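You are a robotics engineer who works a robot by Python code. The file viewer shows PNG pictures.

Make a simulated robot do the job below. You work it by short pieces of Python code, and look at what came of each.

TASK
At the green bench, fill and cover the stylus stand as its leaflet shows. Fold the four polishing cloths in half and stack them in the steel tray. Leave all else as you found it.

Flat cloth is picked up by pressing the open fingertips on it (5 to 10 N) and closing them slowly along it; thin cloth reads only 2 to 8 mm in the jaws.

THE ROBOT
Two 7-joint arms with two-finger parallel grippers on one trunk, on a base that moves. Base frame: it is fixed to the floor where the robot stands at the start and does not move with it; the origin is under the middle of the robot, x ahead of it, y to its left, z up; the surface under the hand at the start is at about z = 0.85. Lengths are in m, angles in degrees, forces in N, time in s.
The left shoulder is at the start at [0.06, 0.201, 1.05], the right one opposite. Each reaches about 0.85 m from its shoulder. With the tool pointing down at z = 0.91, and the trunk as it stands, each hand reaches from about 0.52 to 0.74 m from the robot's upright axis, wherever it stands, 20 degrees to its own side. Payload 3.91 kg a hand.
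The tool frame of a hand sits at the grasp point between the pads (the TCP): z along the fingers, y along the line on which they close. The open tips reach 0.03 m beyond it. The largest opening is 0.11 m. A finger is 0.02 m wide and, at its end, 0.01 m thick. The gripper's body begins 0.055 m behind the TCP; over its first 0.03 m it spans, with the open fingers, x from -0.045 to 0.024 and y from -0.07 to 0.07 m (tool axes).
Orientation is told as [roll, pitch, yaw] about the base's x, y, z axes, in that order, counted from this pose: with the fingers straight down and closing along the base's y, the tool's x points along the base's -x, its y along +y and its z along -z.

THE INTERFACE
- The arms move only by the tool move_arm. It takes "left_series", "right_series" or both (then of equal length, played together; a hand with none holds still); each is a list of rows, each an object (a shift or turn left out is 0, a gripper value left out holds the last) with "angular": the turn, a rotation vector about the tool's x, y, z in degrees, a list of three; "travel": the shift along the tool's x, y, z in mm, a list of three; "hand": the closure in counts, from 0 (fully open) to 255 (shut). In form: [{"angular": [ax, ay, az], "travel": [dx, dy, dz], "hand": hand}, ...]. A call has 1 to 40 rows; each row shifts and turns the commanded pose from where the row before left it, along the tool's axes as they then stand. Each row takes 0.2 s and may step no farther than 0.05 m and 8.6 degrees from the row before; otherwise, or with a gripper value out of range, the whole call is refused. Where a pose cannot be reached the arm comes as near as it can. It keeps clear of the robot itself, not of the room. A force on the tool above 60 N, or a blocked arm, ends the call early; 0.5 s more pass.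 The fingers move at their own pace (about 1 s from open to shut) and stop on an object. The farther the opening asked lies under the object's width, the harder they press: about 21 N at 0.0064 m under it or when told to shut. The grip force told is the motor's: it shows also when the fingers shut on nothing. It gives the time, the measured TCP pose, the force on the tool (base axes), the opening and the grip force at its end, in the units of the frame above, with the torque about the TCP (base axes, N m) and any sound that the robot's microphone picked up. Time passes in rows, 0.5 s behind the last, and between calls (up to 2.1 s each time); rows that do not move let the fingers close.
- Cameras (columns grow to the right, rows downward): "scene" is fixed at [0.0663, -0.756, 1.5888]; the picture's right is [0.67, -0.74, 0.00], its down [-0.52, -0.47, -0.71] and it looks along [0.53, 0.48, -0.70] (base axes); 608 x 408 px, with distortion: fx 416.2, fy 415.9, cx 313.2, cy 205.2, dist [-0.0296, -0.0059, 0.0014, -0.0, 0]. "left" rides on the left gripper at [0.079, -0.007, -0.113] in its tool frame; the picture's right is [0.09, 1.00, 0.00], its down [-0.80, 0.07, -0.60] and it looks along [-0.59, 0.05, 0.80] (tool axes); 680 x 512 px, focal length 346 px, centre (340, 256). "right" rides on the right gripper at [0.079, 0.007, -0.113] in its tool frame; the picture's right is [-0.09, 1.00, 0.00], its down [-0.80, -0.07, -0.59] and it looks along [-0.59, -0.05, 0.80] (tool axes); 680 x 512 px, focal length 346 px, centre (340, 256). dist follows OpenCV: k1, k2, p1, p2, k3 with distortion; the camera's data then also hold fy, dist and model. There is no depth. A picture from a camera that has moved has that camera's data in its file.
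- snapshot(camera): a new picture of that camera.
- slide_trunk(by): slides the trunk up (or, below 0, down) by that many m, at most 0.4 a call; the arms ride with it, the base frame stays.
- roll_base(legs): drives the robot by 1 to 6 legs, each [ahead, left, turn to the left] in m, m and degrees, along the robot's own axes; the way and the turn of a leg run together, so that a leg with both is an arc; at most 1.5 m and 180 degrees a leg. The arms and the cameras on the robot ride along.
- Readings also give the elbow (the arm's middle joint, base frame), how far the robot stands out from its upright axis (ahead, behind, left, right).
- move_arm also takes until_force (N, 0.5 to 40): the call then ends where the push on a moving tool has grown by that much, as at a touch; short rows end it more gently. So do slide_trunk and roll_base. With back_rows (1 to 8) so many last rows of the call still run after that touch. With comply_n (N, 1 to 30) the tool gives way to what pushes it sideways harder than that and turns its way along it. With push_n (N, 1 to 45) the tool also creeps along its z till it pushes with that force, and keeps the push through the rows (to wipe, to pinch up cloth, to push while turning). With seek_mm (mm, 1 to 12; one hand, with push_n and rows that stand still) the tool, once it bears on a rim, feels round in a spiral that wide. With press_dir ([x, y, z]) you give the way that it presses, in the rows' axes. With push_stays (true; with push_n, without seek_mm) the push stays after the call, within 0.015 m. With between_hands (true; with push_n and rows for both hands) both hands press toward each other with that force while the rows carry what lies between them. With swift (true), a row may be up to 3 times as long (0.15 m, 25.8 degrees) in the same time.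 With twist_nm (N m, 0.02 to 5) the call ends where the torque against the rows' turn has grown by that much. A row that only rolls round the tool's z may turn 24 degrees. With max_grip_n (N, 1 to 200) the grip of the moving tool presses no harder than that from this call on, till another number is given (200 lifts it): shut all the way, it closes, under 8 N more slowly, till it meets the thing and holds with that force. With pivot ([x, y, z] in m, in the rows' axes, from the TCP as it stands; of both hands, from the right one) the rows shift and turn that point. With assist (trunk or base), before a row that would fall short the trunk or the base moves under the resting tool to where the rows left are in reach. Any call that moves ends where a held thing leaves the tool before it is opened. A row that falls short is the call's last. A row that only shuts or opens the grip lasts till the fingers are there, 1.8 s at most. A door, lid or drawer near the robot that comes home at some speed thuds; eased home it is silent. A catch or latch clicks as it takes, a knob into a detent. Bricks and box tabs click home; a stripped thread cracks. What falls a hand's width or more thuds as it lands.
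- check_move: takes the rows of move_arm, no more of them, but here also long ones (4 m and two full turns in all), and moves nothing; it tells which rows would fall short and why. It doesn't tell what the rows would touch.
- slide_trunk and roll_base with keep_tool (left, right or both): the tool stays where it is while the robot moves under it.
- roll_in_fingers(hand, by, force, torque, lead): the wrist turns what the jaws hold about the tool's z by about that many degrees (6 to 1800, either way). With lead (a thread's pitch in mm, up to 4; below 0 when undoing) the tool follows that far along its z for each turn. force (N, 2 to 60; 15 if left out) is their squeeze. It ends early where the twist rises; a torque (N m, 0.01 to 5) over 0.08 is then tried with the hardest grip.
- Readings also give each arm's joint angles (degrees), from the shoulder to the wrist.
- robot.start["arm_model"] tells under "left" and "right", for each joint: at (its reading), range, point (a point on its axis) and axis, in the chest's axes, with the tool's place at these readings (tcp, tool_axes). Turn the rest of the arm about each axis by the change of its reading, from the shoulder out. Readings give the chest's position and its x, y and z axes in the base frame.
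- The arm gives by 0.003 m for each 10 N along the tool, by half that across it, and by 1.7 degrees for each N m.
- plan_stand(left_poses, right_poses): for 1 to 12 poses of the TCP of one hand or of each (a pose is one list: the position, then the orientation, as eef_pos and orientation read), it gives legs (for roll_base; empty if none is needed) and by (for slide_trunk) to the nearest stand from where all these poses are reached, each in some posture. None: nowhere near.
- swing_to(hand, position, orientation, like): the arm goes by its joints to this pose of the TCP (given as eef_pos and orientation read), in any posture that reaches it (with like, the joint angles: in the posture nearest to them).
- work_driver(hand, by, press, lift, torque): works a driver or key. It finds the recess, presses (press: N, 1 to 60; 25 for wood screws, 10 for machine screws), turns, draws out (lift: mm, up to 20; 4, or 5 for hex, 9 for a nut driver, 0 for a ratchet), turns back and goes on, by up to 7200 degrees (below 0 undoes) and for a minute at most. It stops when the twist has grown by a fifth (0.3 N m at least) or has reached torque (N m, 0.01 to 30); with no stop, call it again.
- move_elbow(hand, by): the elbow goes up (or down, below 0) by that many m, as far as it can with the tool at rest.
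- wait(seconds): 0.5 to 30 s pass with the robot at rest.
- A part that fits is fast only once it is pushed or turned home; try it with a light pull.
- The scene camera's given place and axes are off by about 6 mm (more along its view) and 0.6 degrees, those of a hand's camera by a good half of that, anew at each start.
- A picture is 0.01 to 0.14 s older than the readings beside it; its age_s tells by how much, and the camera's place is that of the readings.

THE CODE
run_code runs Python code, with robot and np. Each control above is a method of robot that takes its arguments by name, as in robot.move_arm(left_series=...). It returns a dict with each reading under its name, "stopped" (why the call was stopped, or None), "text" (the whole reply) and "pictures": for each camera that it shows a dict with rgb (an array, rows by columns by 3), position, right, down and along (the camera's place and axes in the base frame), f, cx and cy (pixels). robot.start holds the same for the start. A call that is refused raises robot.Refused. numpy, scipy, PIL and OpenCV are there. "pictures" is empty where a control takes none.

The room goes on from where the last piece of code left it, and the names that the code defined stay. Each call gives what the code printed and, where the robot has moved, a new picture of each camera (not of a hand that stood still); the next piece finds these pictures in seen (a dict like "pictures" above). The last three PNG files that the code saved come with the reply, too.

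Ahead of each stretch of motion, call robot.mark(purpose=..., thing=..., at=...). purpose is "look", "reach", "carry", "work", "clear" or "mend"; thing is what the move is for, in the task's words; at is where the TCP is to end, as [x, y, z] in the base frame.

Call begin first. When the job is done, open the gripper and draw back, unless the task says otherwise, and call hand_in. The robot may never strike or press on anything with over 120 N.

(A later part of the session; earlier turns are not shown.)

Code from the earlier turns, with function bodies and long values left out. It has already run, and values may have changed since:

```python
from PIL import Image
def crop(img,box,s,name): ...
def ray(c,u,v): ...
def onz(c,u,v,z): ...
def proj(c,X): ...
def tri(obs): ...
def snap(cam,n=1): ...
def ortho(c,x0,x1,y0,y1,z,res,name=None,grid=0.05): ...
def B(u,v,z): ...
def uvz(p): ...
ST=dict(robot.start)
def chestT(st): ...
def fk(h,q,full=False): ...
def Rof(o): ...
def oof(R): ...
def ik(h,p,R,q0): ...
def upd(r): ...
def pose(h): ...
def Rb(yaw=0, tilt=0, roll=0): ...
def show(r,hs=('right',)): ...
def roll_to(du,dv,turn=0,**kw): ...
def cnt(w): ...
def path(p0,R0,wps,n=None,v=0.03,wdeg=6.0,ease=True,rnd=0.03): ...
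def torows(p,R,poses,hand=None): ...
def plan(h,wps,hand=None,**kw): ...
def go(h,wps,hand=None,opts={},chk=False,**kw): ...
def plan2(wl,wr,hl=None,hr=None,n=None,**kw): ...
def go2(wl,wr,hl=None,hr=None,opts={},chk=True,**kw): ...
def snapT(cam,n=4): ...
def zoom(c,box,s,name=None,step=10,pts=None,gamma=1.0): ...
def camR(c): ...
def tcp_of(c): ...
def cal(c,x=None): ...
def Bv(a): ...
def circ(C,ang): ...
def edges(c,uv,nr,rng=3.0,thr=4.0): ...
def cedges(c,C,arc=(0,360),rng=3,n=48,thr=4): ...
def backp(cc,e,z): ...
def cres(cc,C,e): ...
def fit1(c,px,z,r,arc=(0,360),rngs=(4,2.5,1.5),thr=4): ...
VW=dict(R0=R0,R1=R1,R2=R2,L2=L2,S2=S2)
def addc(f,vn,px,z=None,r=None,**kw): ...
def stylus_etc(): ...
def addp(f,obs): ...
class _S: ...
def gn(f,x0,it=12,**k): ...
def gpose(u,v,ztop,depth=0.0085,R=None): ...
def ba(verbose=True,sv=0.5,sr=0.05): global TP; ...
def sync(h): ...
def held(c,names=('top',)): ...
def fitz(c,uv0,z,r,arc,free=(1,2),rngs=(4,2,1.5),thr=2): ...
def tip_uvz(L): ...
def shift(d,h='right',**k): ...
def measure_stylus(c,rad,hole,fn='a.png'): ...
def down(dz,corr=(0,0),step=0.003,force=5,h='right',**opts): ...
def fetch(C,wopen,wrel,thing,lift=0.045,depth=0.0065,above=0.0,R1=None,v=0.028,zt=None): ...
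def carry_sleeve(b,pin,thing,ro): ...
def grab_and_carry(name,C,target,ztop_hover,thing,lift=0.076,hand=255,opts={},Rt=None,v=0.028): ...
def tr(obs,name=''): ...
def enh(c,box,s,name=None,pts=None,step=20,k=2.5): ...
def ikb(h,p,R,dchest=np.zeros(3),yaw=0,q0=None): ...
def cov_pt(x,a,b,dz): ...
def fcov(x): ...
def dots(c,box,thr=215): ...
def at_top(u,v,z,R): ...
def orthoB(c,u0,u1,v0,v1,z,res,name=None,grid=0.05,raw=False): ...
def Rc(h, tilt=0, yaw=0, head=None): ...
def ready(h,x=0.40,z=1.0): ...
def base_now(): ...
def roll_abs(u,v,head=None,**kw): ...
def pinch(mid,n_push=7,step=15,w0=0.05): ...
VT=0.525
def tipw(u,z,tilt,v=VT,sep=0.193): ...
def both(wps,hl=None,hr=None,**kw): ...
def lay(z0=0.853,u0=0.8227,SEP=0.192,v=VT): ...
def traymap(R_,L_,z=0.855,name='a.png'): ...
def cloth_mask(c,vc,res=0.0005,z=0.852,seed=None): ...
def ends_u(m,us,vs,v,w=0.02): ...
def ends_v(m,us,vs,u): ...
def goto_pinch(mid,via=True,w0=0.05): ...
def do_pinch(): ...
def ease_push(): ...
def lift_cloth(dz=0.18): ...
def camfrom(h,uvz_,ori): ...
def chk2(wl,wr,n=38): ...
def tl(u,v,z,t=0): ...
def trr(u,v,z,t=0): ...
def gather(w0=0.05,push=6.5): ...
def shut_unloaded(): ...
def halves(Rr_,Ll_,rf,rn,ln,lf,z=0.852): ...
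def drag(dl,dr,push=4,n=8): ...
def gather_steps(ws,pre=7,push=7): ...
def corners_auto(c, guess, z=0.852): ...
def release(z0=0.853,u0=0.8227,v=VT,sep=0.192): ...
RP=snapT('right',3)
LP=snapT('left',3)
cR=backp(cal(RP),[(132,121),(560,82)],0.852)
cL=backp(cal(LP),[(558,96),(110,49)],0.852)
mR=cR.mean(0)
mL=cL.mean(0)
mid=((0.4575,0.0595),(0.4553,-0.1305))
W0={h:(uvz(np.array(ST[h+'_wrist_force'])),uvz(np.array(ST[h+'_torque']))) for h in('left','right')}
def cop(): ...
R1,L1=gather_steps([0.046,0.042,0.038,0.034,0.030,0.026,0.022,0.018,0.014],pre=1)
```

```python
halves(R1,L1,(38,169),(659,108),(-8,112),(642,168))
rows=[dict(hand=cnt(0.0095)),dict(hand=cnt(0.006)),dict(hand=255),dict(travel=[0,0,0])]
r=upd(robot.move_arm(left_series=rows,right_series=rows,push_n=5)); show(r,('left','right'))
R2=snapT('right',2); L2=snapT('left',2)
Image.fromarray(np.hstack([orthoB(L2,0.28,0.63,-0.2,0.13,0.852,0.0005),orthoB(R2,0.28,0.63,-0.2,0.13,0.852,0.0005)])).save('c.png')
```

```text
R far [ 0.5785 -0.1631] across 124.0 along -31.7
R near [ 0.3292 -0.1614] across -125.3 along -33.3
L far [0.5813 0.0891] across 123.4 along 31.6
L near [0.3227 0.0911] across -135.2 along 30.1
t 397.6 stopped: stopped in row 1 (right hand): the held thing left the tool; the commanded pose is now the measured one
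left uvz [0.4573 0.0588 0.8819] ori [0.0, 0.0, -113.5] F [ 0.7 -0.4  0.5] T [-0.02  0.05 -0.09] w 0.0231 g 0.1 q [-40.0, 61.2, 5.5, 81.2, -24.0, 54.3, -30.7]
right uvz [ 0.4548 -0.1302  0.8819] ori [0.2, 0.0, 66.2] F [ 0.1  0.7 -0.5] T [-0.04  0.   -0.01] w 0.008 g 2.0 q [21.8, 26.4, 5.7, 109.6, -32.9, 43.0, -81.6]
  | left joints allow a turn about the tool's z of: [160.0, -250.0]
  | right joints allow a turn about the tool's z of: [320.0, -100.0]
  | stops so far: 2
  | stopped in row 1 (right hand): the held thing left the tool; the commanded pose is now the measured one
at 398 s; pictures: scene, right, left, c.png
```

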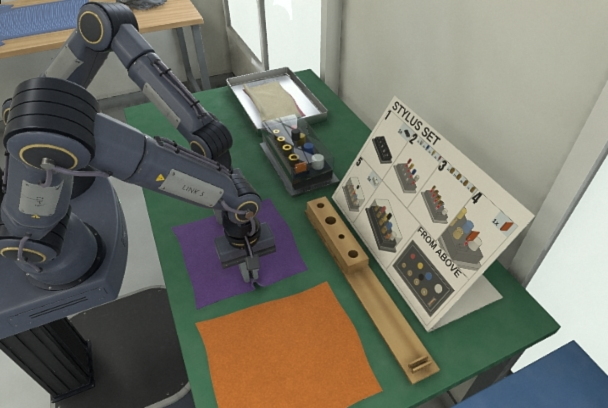

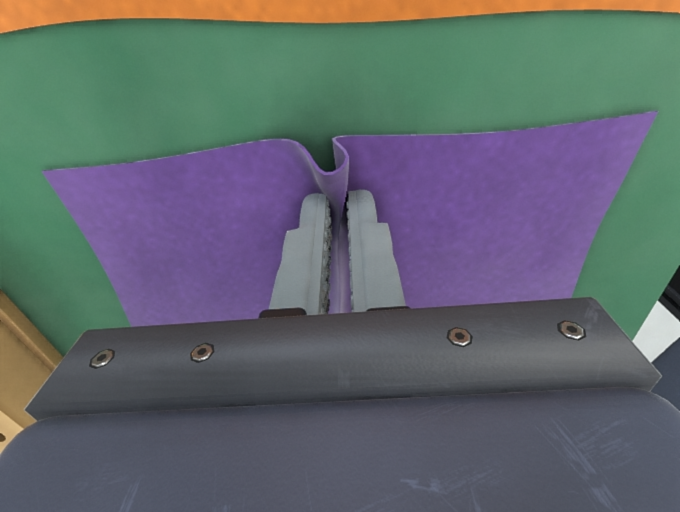

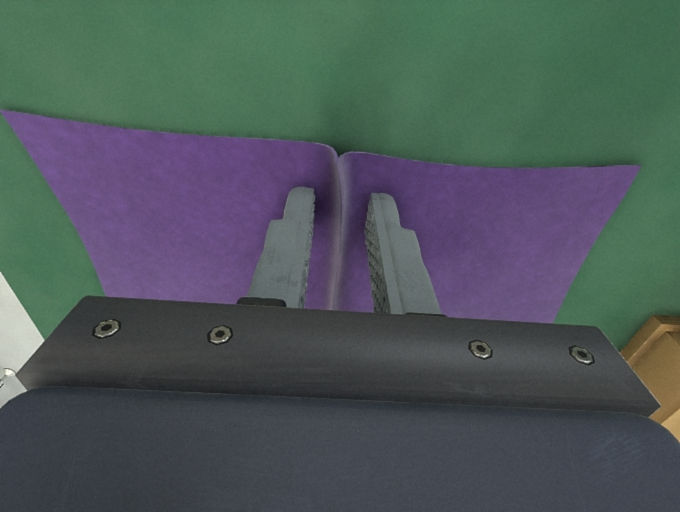

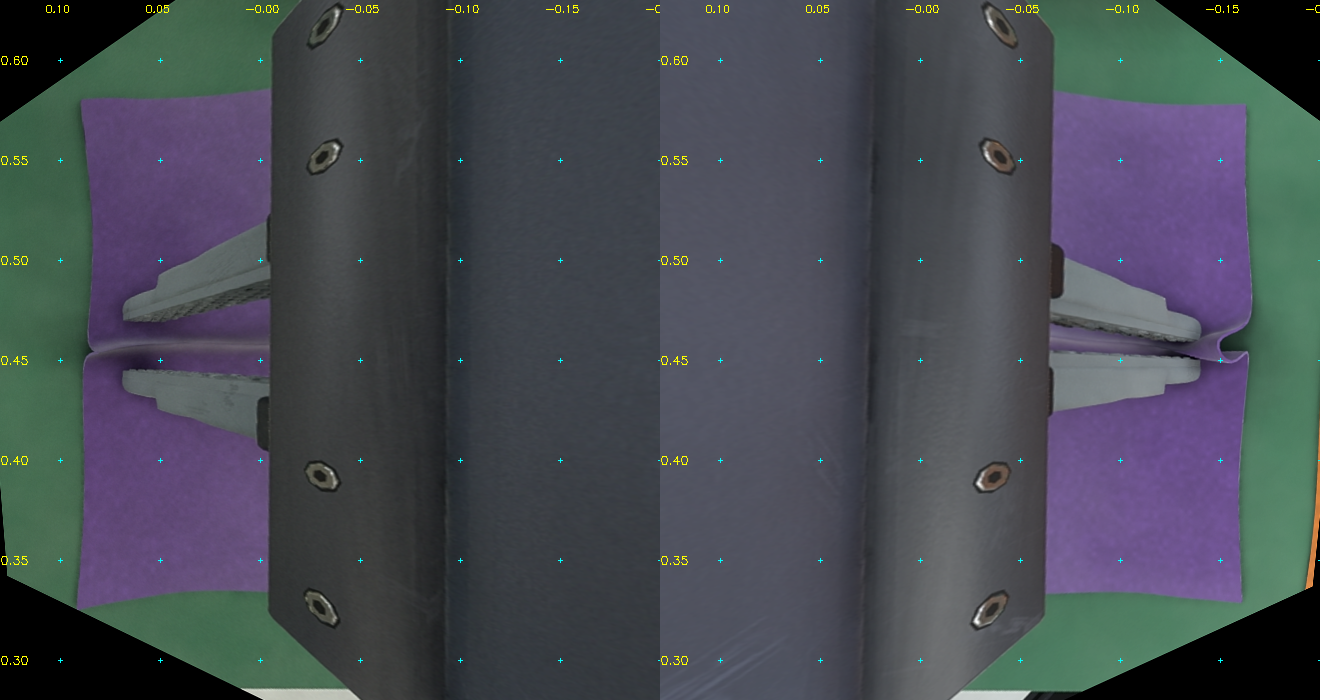

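```python
L=[dict(hand=cnt(0.012)),dict(hand=255),dict(travel=[0,0,0])]; Rr=[dict(travel=[0,0,0]),dict(hand=255),dict(travel=[0,0,0])]
r=upd(robot.move_arm(left_series=L,right_series=Rr)); show(r,('left','right'))
R2=snapT('right',2); L2=snapT('left',2)
Image.fromarray(np.hstack([orthoB(L2,0.28,0.63,-0.2,0.13,0.852,0.0005),orthoB(R2,0.28,0.63,-0.2,0.13,0.852,0.0005)])).save('c.png')
```

```text
t 404.1 stopped: None
left uvz [0.4576 0.0591 0.8817] ori [0.0, 0.1, -113.5] F [ 0.1 -1.6  1.5] T [-0.07  0.06 -0.09] w 0.0027 g 4.2 q [-40.0, 61.4, 5.4, 81.0, -24.1, 54.4, -30.7]
right uvz [ 0.4548 -0.1301  0.8818] ori [-0.1, -0.1, 66.3] F [-0.4  2.1  1.9] T [-0.05  0.02  0.01] w 0.0023 g 21.2 q [21.9, 26.4, 5.7, 109.8, -33.0, 42.6, -81.6]
  | left joints allow a turn about the tool's z of: [160.0, -250.0]
  | right joints allow a turn about the tool's z of: [320.0, -100.0]
  | stops so far: 2
at 404 s; pictures: scene, right, left, c.png
```

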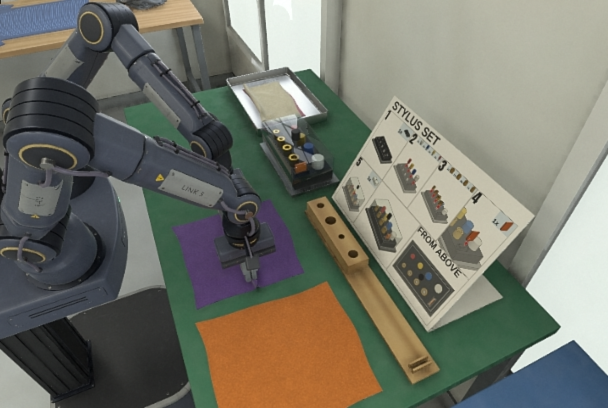

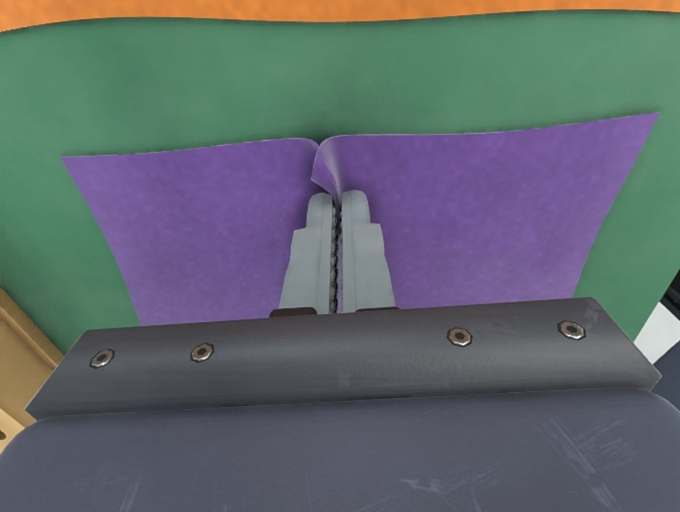

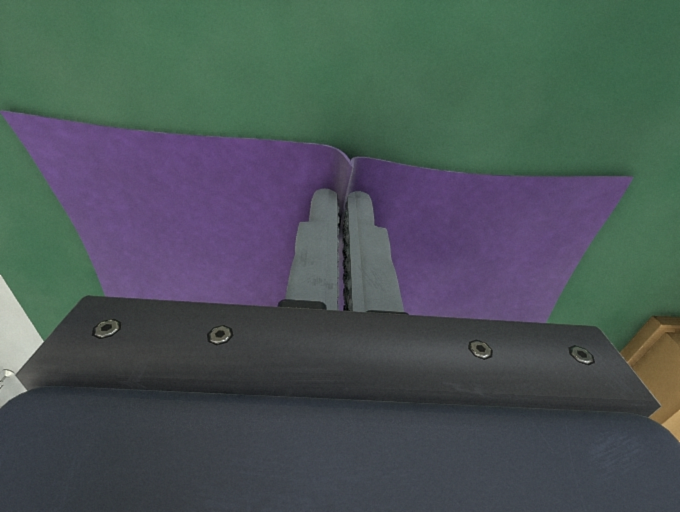

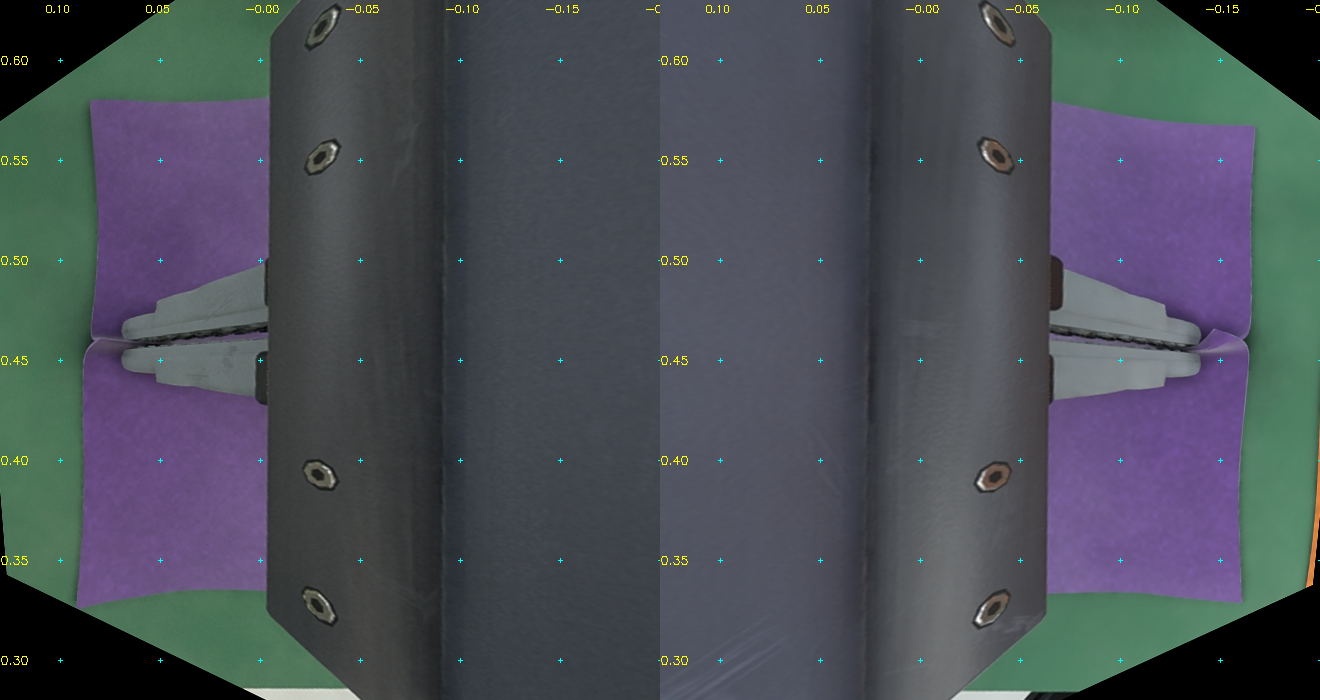

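```python
halves(R2,L2,(61,156),(659,112),(1,111),(633,177))
lift_cloth()
R3=snapT('right',2); L3=snapT('left',2); S3=snapT('scene',3)
Image.fromarray(np.hstack([np.array(Image.fromarray(L3['rgb'][50:230,280:410]).resize((650,900),Image.BICUBIC)),np.array(Image.fromarray(R3['rgb'][50:230,280:410]).resize((650,900),Image.BICUBIC))])).save('a.png')
Image.fromarray(S3['rgb'][130:310,150:370]).resize((1100,900),Image.BICUBIC).save('b.png')
```

```text
R far [ 0.5667 -0.1675] across 111.9 along -35.6
R near [ 0.329  -0.1605] across -125.9 along -32.0
L far [0.5803 0.0849] across 122.0 along 27.6
L near [0.3264 0.0916] across -132.0 along 30.8
t 407.2 stopped: None
left uvz [0.4577 0.0602 1.0617] ori [0.0, 0.1, -113.6] F [ 0.7 -1.8 -0.2] T [-0.08  0.04 -0.09] w 0.0027 g 4.0 q [-43.2, 48.4, 9.1, 68.5, -19.9, 80.0, -34.4]
right uvz [ 0.4552 -0.1298  1.0618] ori [-0.1, -0.1, 66.3] F [ 0.2  2.  -1.2] T [-0.03  0.02  0.01] w 0.0023 g 21.4 q [17.8, 9.2, 11.5, 97.0, -22.7, 72.8, -88.8]
  | left joints allow a turn about the tool's z of: [150.0, -250.0]
  | right joints allow a turn about the tool's z of: [260.0, -80.0]
  | stops so far: 2
at 408 s; pictures: scene, right, left, a.png, b.png
```

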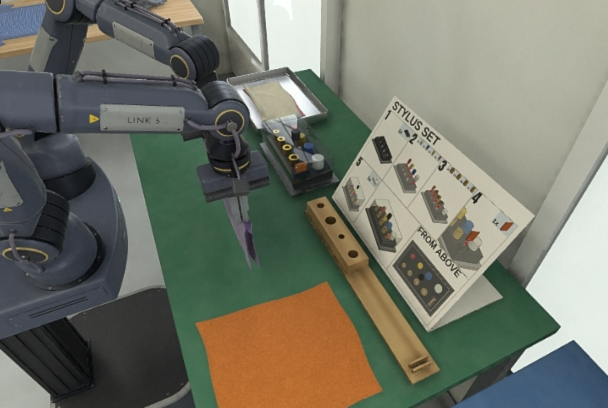

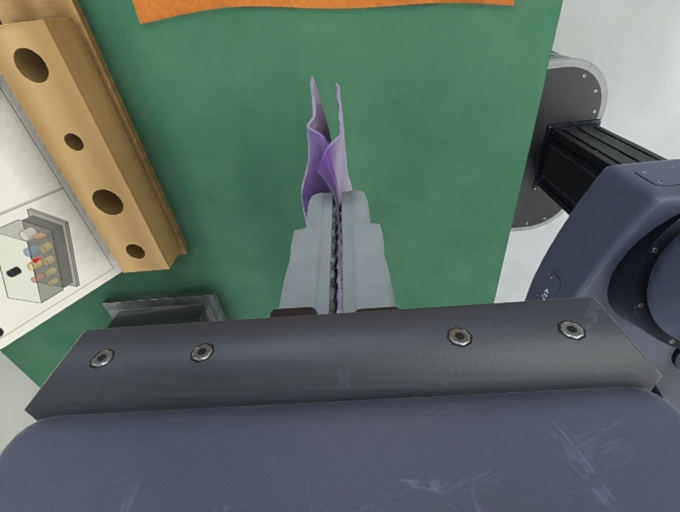

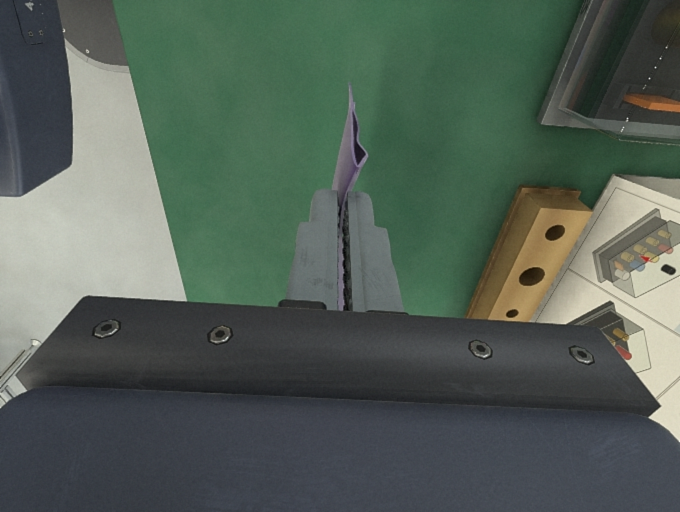

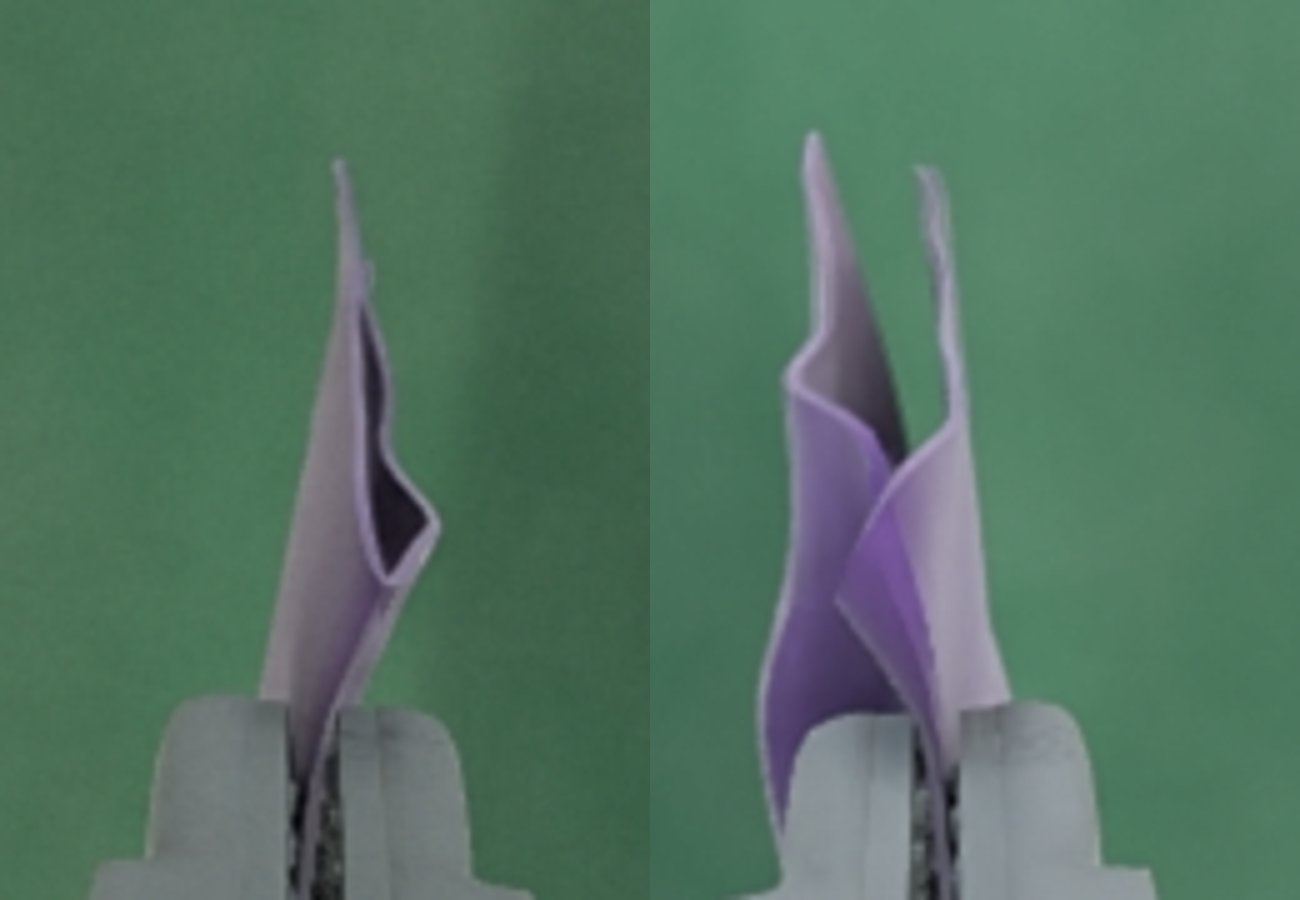

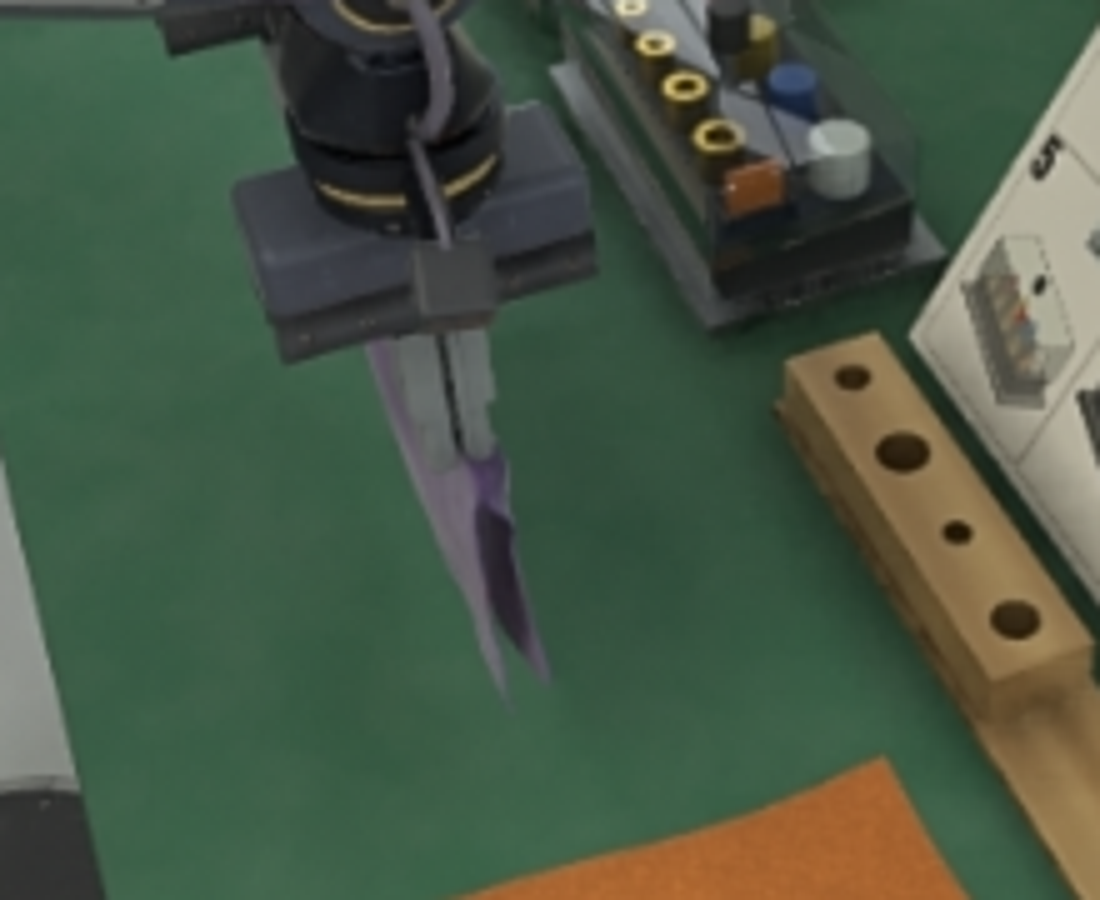

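```python
robot.mark(purpose='carry',thing='purple cloth',at=list(B(0.69,VT,0.905)))
roll_abs(0.046,0.503)
pl,_=sync('left'); pr,_=sync('right'); print(np.linalg.norm(pl-pr))
SEP=0.187; VC=0.530
both([tipw(0.52,1.04,5,0.47,SEP),tipw(0.68,1.045,18,VC,SEP), tipw(0.820,1.007,30,VC,SEP)],v=0.024,rnd=0.06)
R4=snapT('right',2); L4=snapT('left',2); S4=snapT('scene',3)
Image.fromarray(S4['rgb'][0:180,160:380]).resize((1100,900),Image.BICUBIC).save('a.png')
```

```text
t 410.1 stopped: None
left uvz [0.4624 0.3665 1.0614] ori [0.0, 0.1, -113.5] F [ 0.5 -1.7 -0.3] T [-0.07  0.02 -0.1 ] w 0.0027 g 3.2 q [-43.3, 48.4, 9.1, 68.6, -19.9, 80.0, -34.3]
right uvz [0.4605 0.1767 1.0612] ori [-0.1, -0.2, 66.3] F [ 0.1  1.6 -0.9] T [0.01 0.   0.  ] w 0.0023 g 21.1 q [17.9, 9.2, 11.5, 97.1, -22.7, 72.7, -88.8]
  | stops so far: 2
base [0.0461 0.5055] -22.54
0.1896890829158531
t 417.5 stopped: None
left uvz [0.8043 0.6236 1.033 ] ori [29.9, -0.2, -113.1] F [ 0.8 -0.5  0.1] T [-0.02  0.09 -0.09] w 0.0027 g 3.6 q [-12.2, 62.4, 3.0, 34.2, -30.4, 59.6, -72.8]
right uvz [0.8041 0.4362 1.0334] ori [-29.8, 0.0, 67.1] F [ 0.1  0.4 -0.7] T [-0.01 -0.02 -0.02] w 0.0023 g 21.3 q [-12.8, 65.5, 13.9, 31.0, -43.2, 63.4, -66.3]
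  | left joints allow a turn about the tool's z of: [100.0, -260.0]
  | right joints allow a turn about the tool's z of: [250.0, -110.0]
  | stops so far: 2
at 418 s; pictures: scene, right, left, a.png
```

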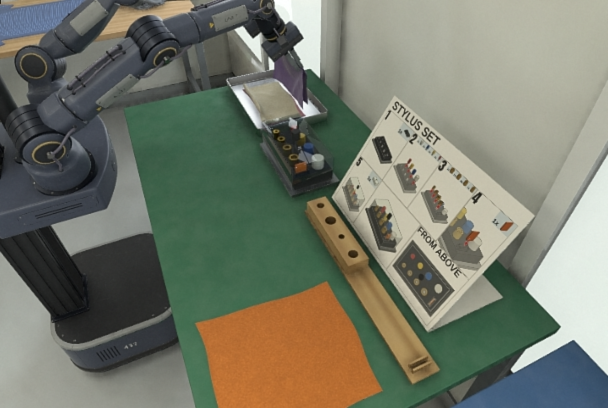

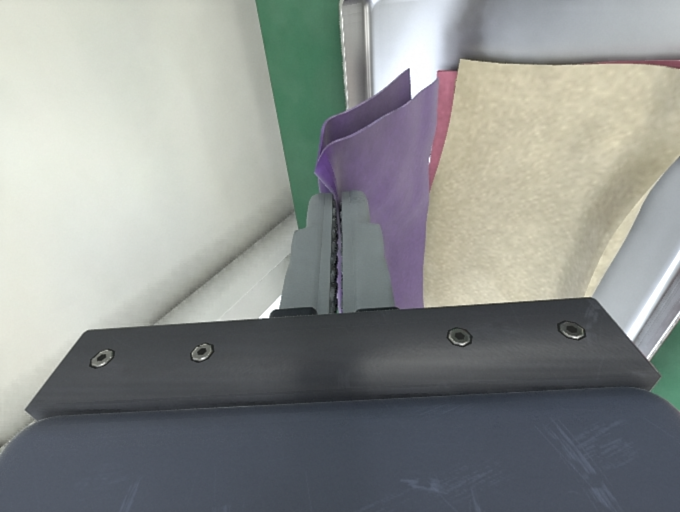

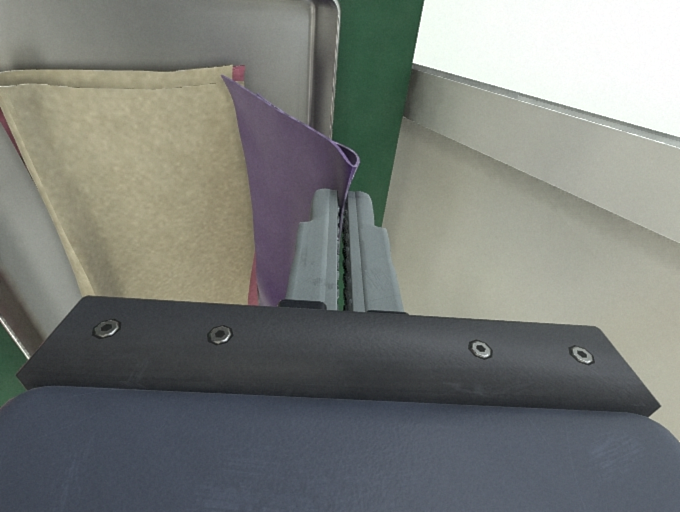

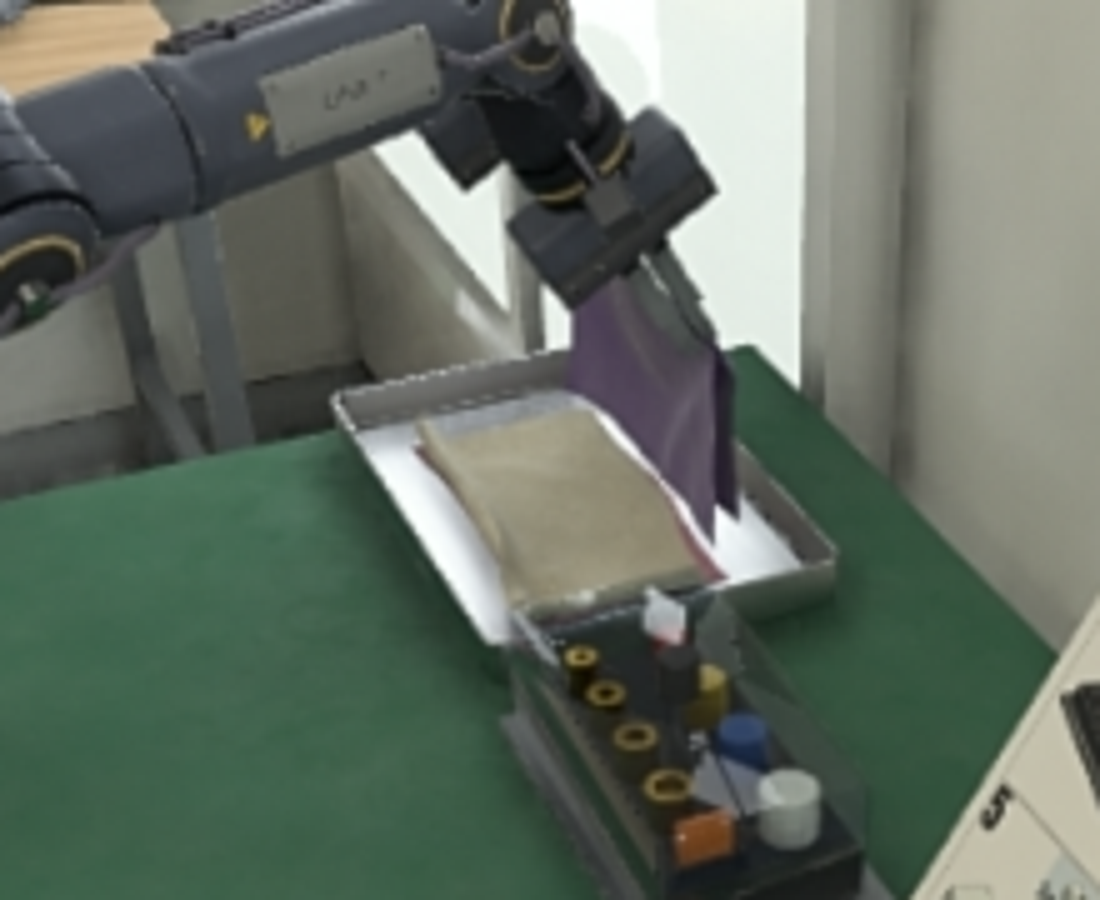

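```python
VW.update(R4=R4,L4=L4,S4=S4)
print(tr({'R4':(437,78),'S4':(160+714/5-0.5,547/5-0.5)}))
print(tr({'R4':(409,68),'S4':(160+737/5-0.5,520/5-0.5)}))
for nm,c,px,z in (('R far',R4,(409,68),0.893),('R near',R4,(437,78),0.881),('L near',L4,(222,75),0.877),('L far',L4,(268,100),0.884)):
    print(nm,backp(cal(c),[px],z)[0].round(4))
Image.fromarray(L4['rgb'][40:240,180:400]).resize((1100,1000),Image.BICUBIC).save('a.png')
```

```text
[812.83 404.39 884.44] 2.1
[0.81283052 0.4043942  0.8844397 ]
 [824.17 394.81 906.3 ] 1.1
[0.82417253 0.39480926 0.90629697]
R far [0.8298 0.3969 0.893 ]
R near [0.8152 0.4048 0.881 ]
L near [0.8046 0.6552 0.877 ]
L far [0.8317 0.6412 0.884 ]
at 418 s; pictures: a.png
```

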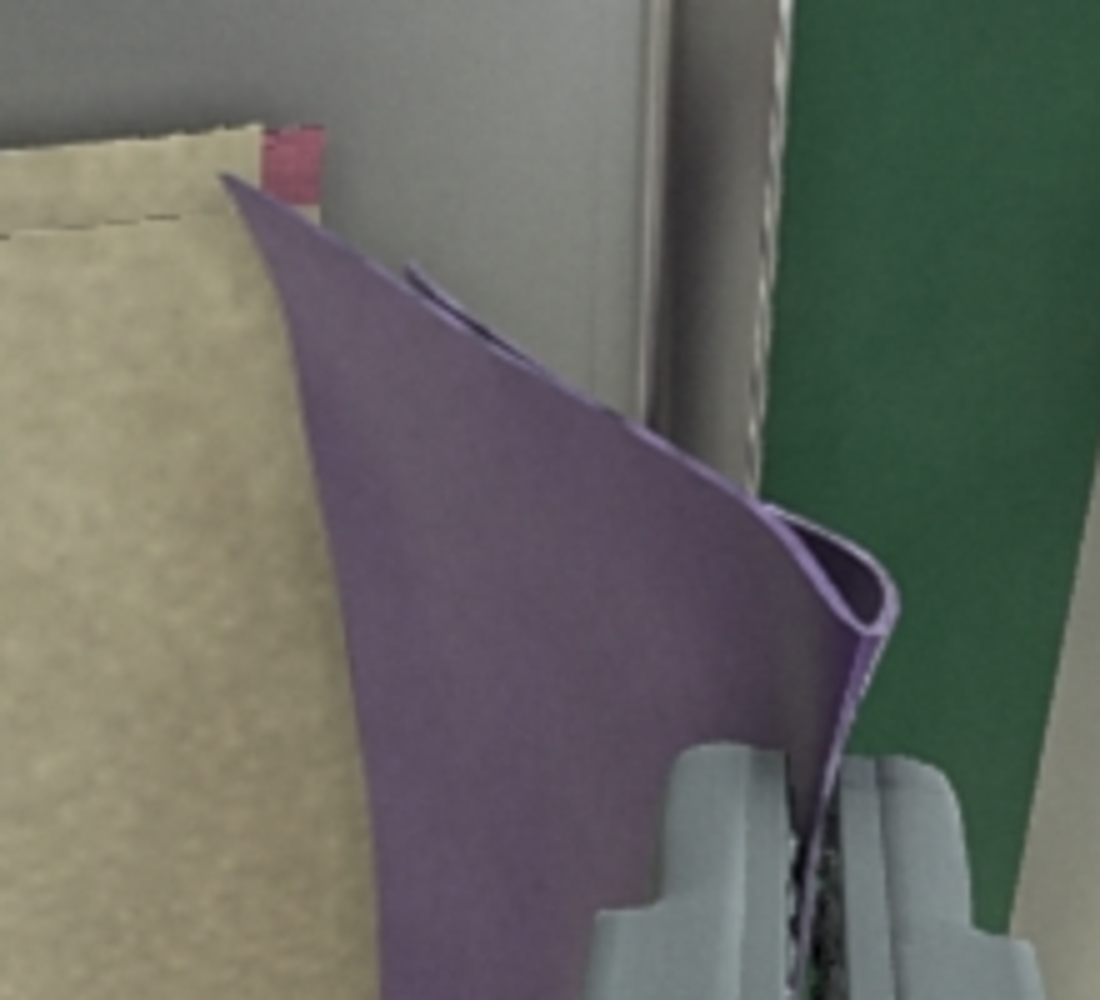

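```python
sync('left'); sync('right')
pts=[(0.836,0.998),(0.817,0.987),(0.794,0.973),(0.765,0.948),(0.734,0.918),(0.712,0.894),(0.698,0.876)]
both([tipw(a,b,30,VC,SEP) for a,b in pts],v=0.011,rnd=0.010)
R5=snapT('right',2); L5=snapT('left',2); S5=snapT('scene',3)
traymap(R5,L5,z=0.863,name='b.png')
```

```text
t 423.7 stopped: None
left uvz [0.6828 0.6229 0.9014] ori [30.4, 0.0, -113.1] F [ 0.8 -0.3  0.1] T [-0.02  0.06 -0.09] w 0.0027 g 4.1 q [-18.6, 50.8, -11.5, 84.8, -40.7, 22.9, -47.9]
right uvz [0.683  0.4372 0.9018] ori [-29.8, 0.0, 67.1] F [ 0.2  0.3 -0.8] T [-0.05 -0.02 -0.02] w 0.0023 g 20.9 q [-14.4, 52.8, 1.7, 82.3, -57.6, 31.6, -33.0]
  | left joints allow a turn about the tool's z of: [140.0, -300.0]
  | right joints allow a turn about the tool's z of: [290.0, -140.0]
  | stops so far: 2
at 424 s; pictures: scene, right, left, b.png
```

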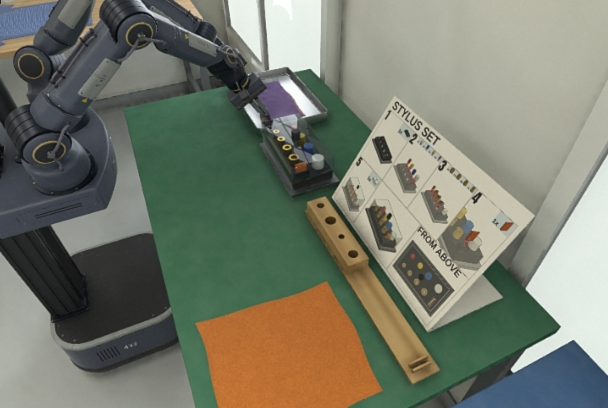

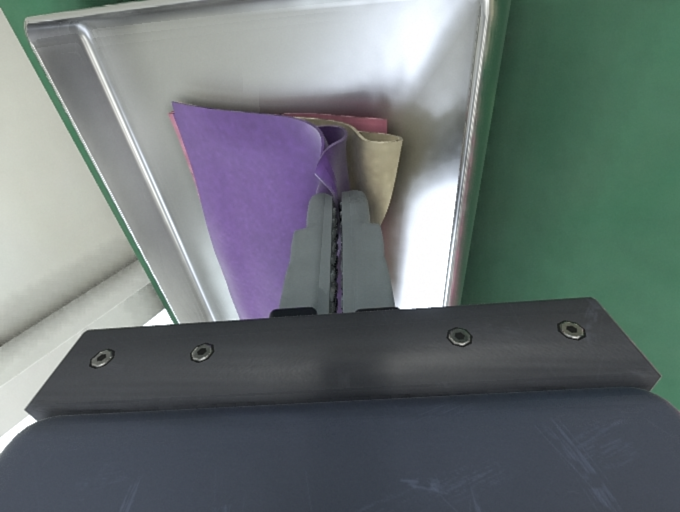

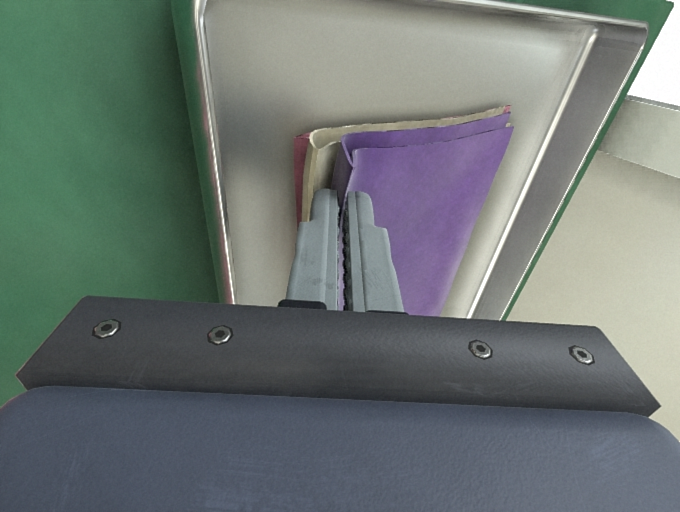

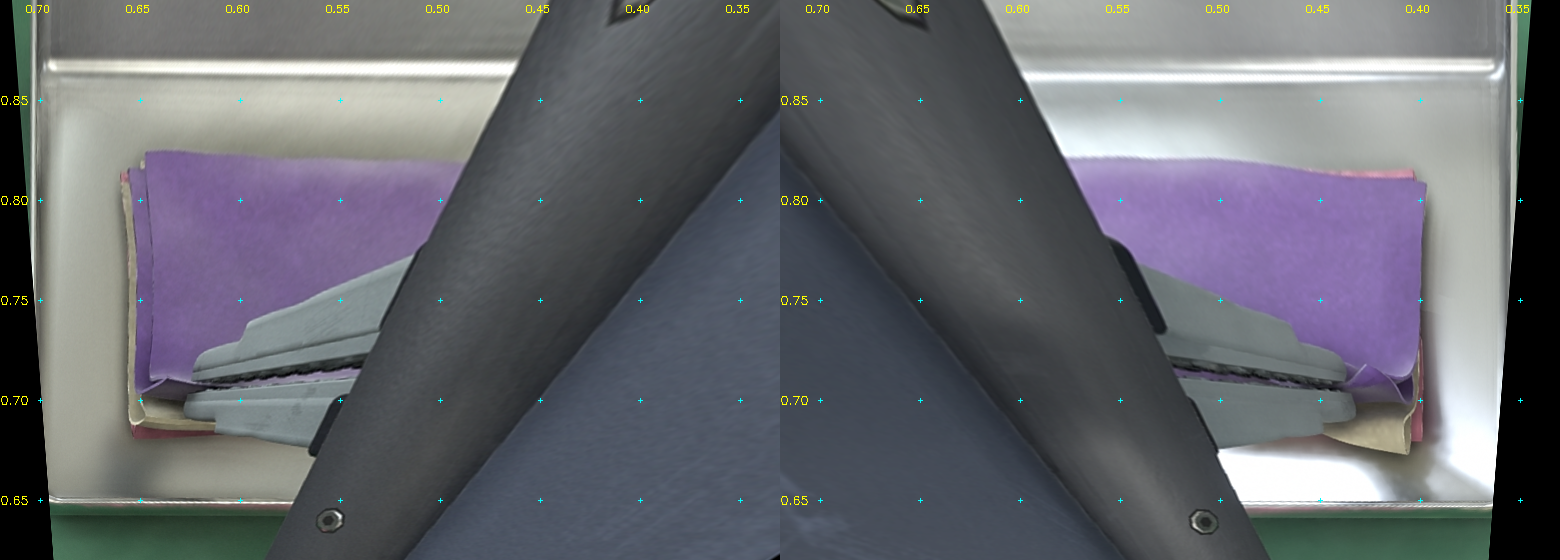

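```python
release(0.863,0.820,VC,SEP)
R6=snapT('right',2); L6=snapT('left',2); S6=snapT('scene',4)
traymap(R6,L6,z=0.863,name='b.png')
Image.fromarray(S6['rgb'][40:180,200:360]).resize((1120,980),Image.BICUBIC).save('a.png')
```

```text
t 426.8 stopped: None
left uvz [0.6346 0.626  0.9982] ori [20.0, -0.4, -112.9] F [ 0.7 -0.2  0. ] T [-0.03  0.05 -0.09] w 0.0176 g 0.1 q [-16.7, 38.1, -1.6, 83.5, -31.1, 47.3, -59.2]
right uvz [0.6343 0.4339 0.9977] ori [-19.8, -0.3, 66.9] F [ 0.   0.2 -0.8] T [-0.04 -0.03 -0.02] w 0.0185 g 0.0 q [-12.3, 41.3, 11.9, 81.6, -42.7, 52.6, -47.2]
  | left joints allow a turn about the tool's z of: [130.0, -290.0]
  | right joints allow a turn about the tool's z of: [280.0, -130.0]
  | stops so far: 2
at 427 s; pictures: scene, right, left, b.png, a.png
```

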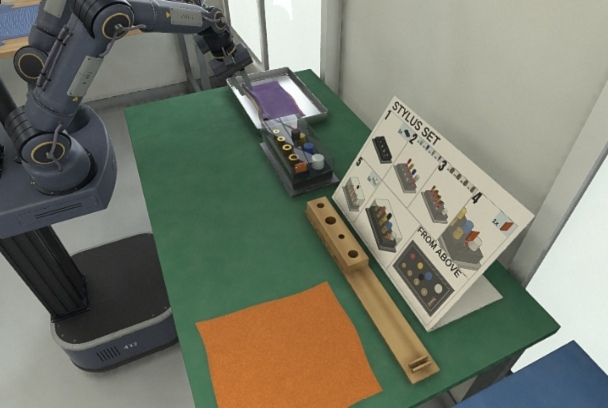

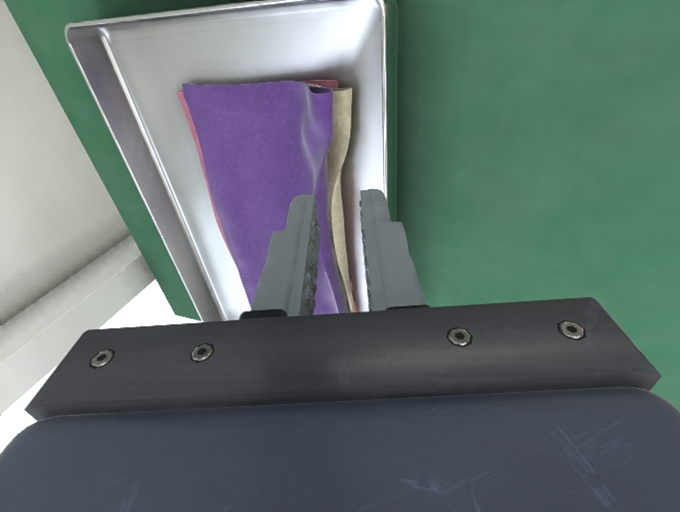

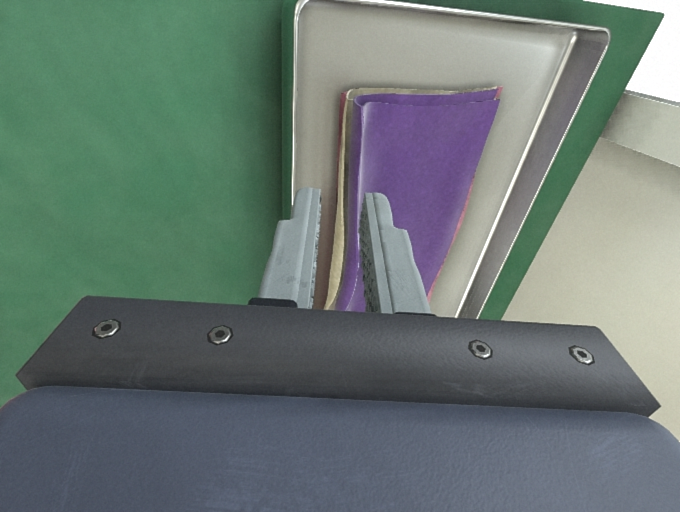

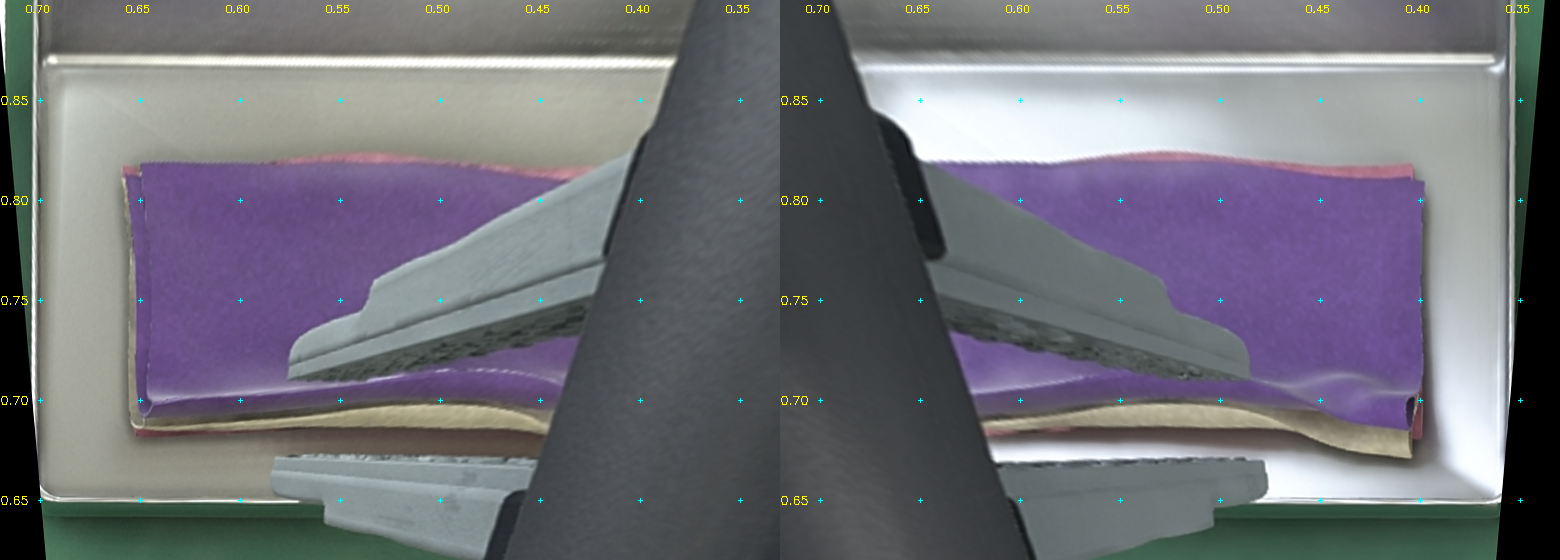

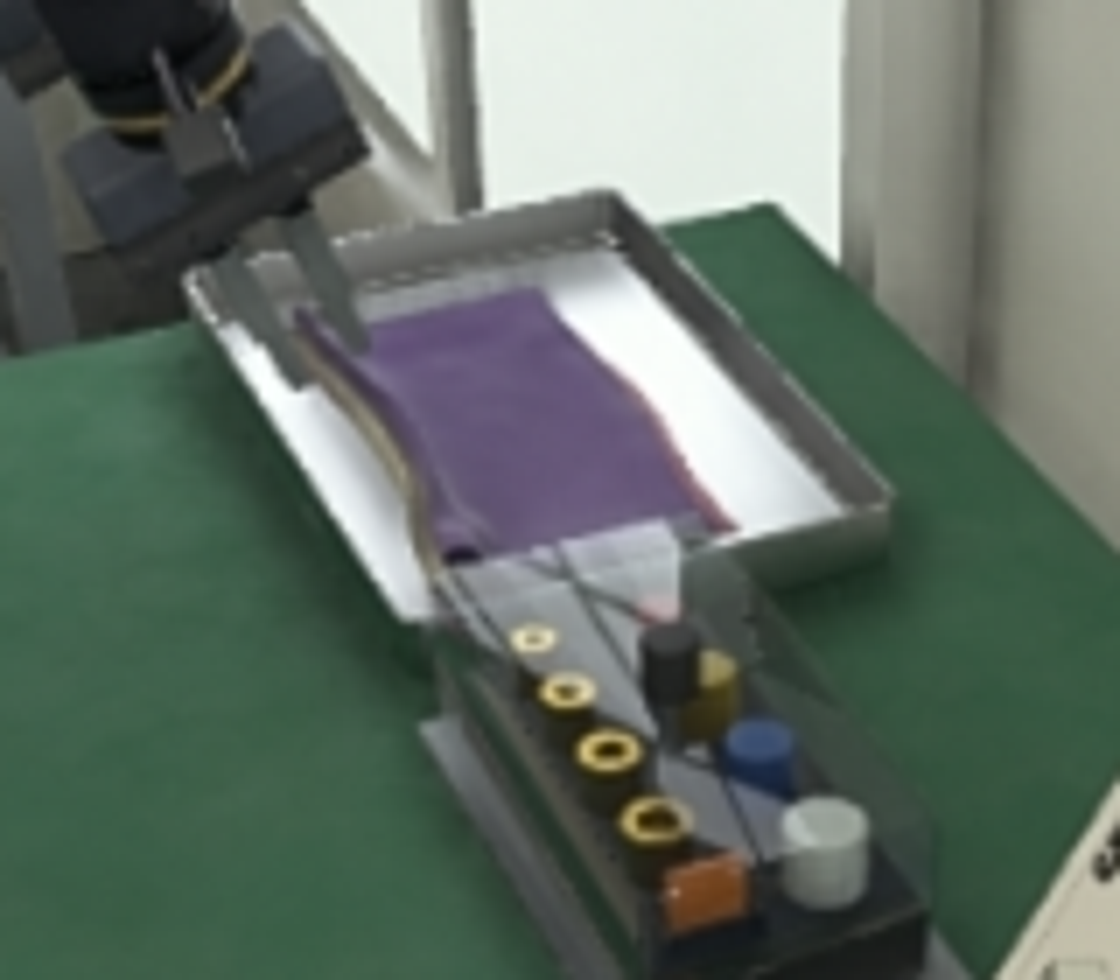

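```python
VW.update(R6=R6,L6=L6,S6=S6)
print(tr({'R6':(319,90),'S6':(200+460/7-0.5,40+555/7-0.5)}))
print(tr({'L6':(360,101),'S6':(200+303/7-0.5,40+312/7-0.5)}))
for z in (0.865,0.87,0.875,0.88,0.885):
    a=backp(cal(S6),[(200+372/7-0.5,40+380/7-0.5),(200+405/7-0.5,40+435/7-0.5)],z); b=backp(cal(L6),[(361,200),(357,260),(353,295)],z)
    print(z,a[:,:2].round(3).tolist(),b[:,:2].round(3).tolist())
Image.fromarray(np.hstack([np.array(Image.fromarray(L6['rgb'][70:320,310:430]).resize((480,1000),Image.BICUBIC)),np.array(Image.fromarray(R6['rgb'][70:320,260:380]).resize((480,1000),Image.BICUBIC))])).save('a.png')
```

```text
[684.61 401.03 883.29] 1.4
[0.68460633 0.40103276 0.88328593]
 [689.67 650.99 879.58] 0.5
[0.68967386 0.65099126 0.87957934]
0.865 [[0.707, 0.597], [0.704, 0.54]] [[0.707, 0.571], [0.712, 0.507], [0.714, 0.461]]
0.87 [[0.704, 0.588], [0.702, 0.531]] [[0.705, 0.573], [0.709, 0.511], [0.711, 0.467]]
0.875 [[0.702, 0.579], [0.699, 0.523]] [[0.702, 0.576], [0.707, 0.515], [0.708, 0.472]]
0.88 [[0.7, 0.571], [0.697, 0.515]] [[0.7, 0.579], [0.704, 0.52], [0.706, 0.477]]
0.885 [[0.697, 0.562], [0.695, 0.506]] [[0.697, 0.582], [0.702, 0.524], [0.703, 0.482]]
at 427 s; pictures: a.png
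```

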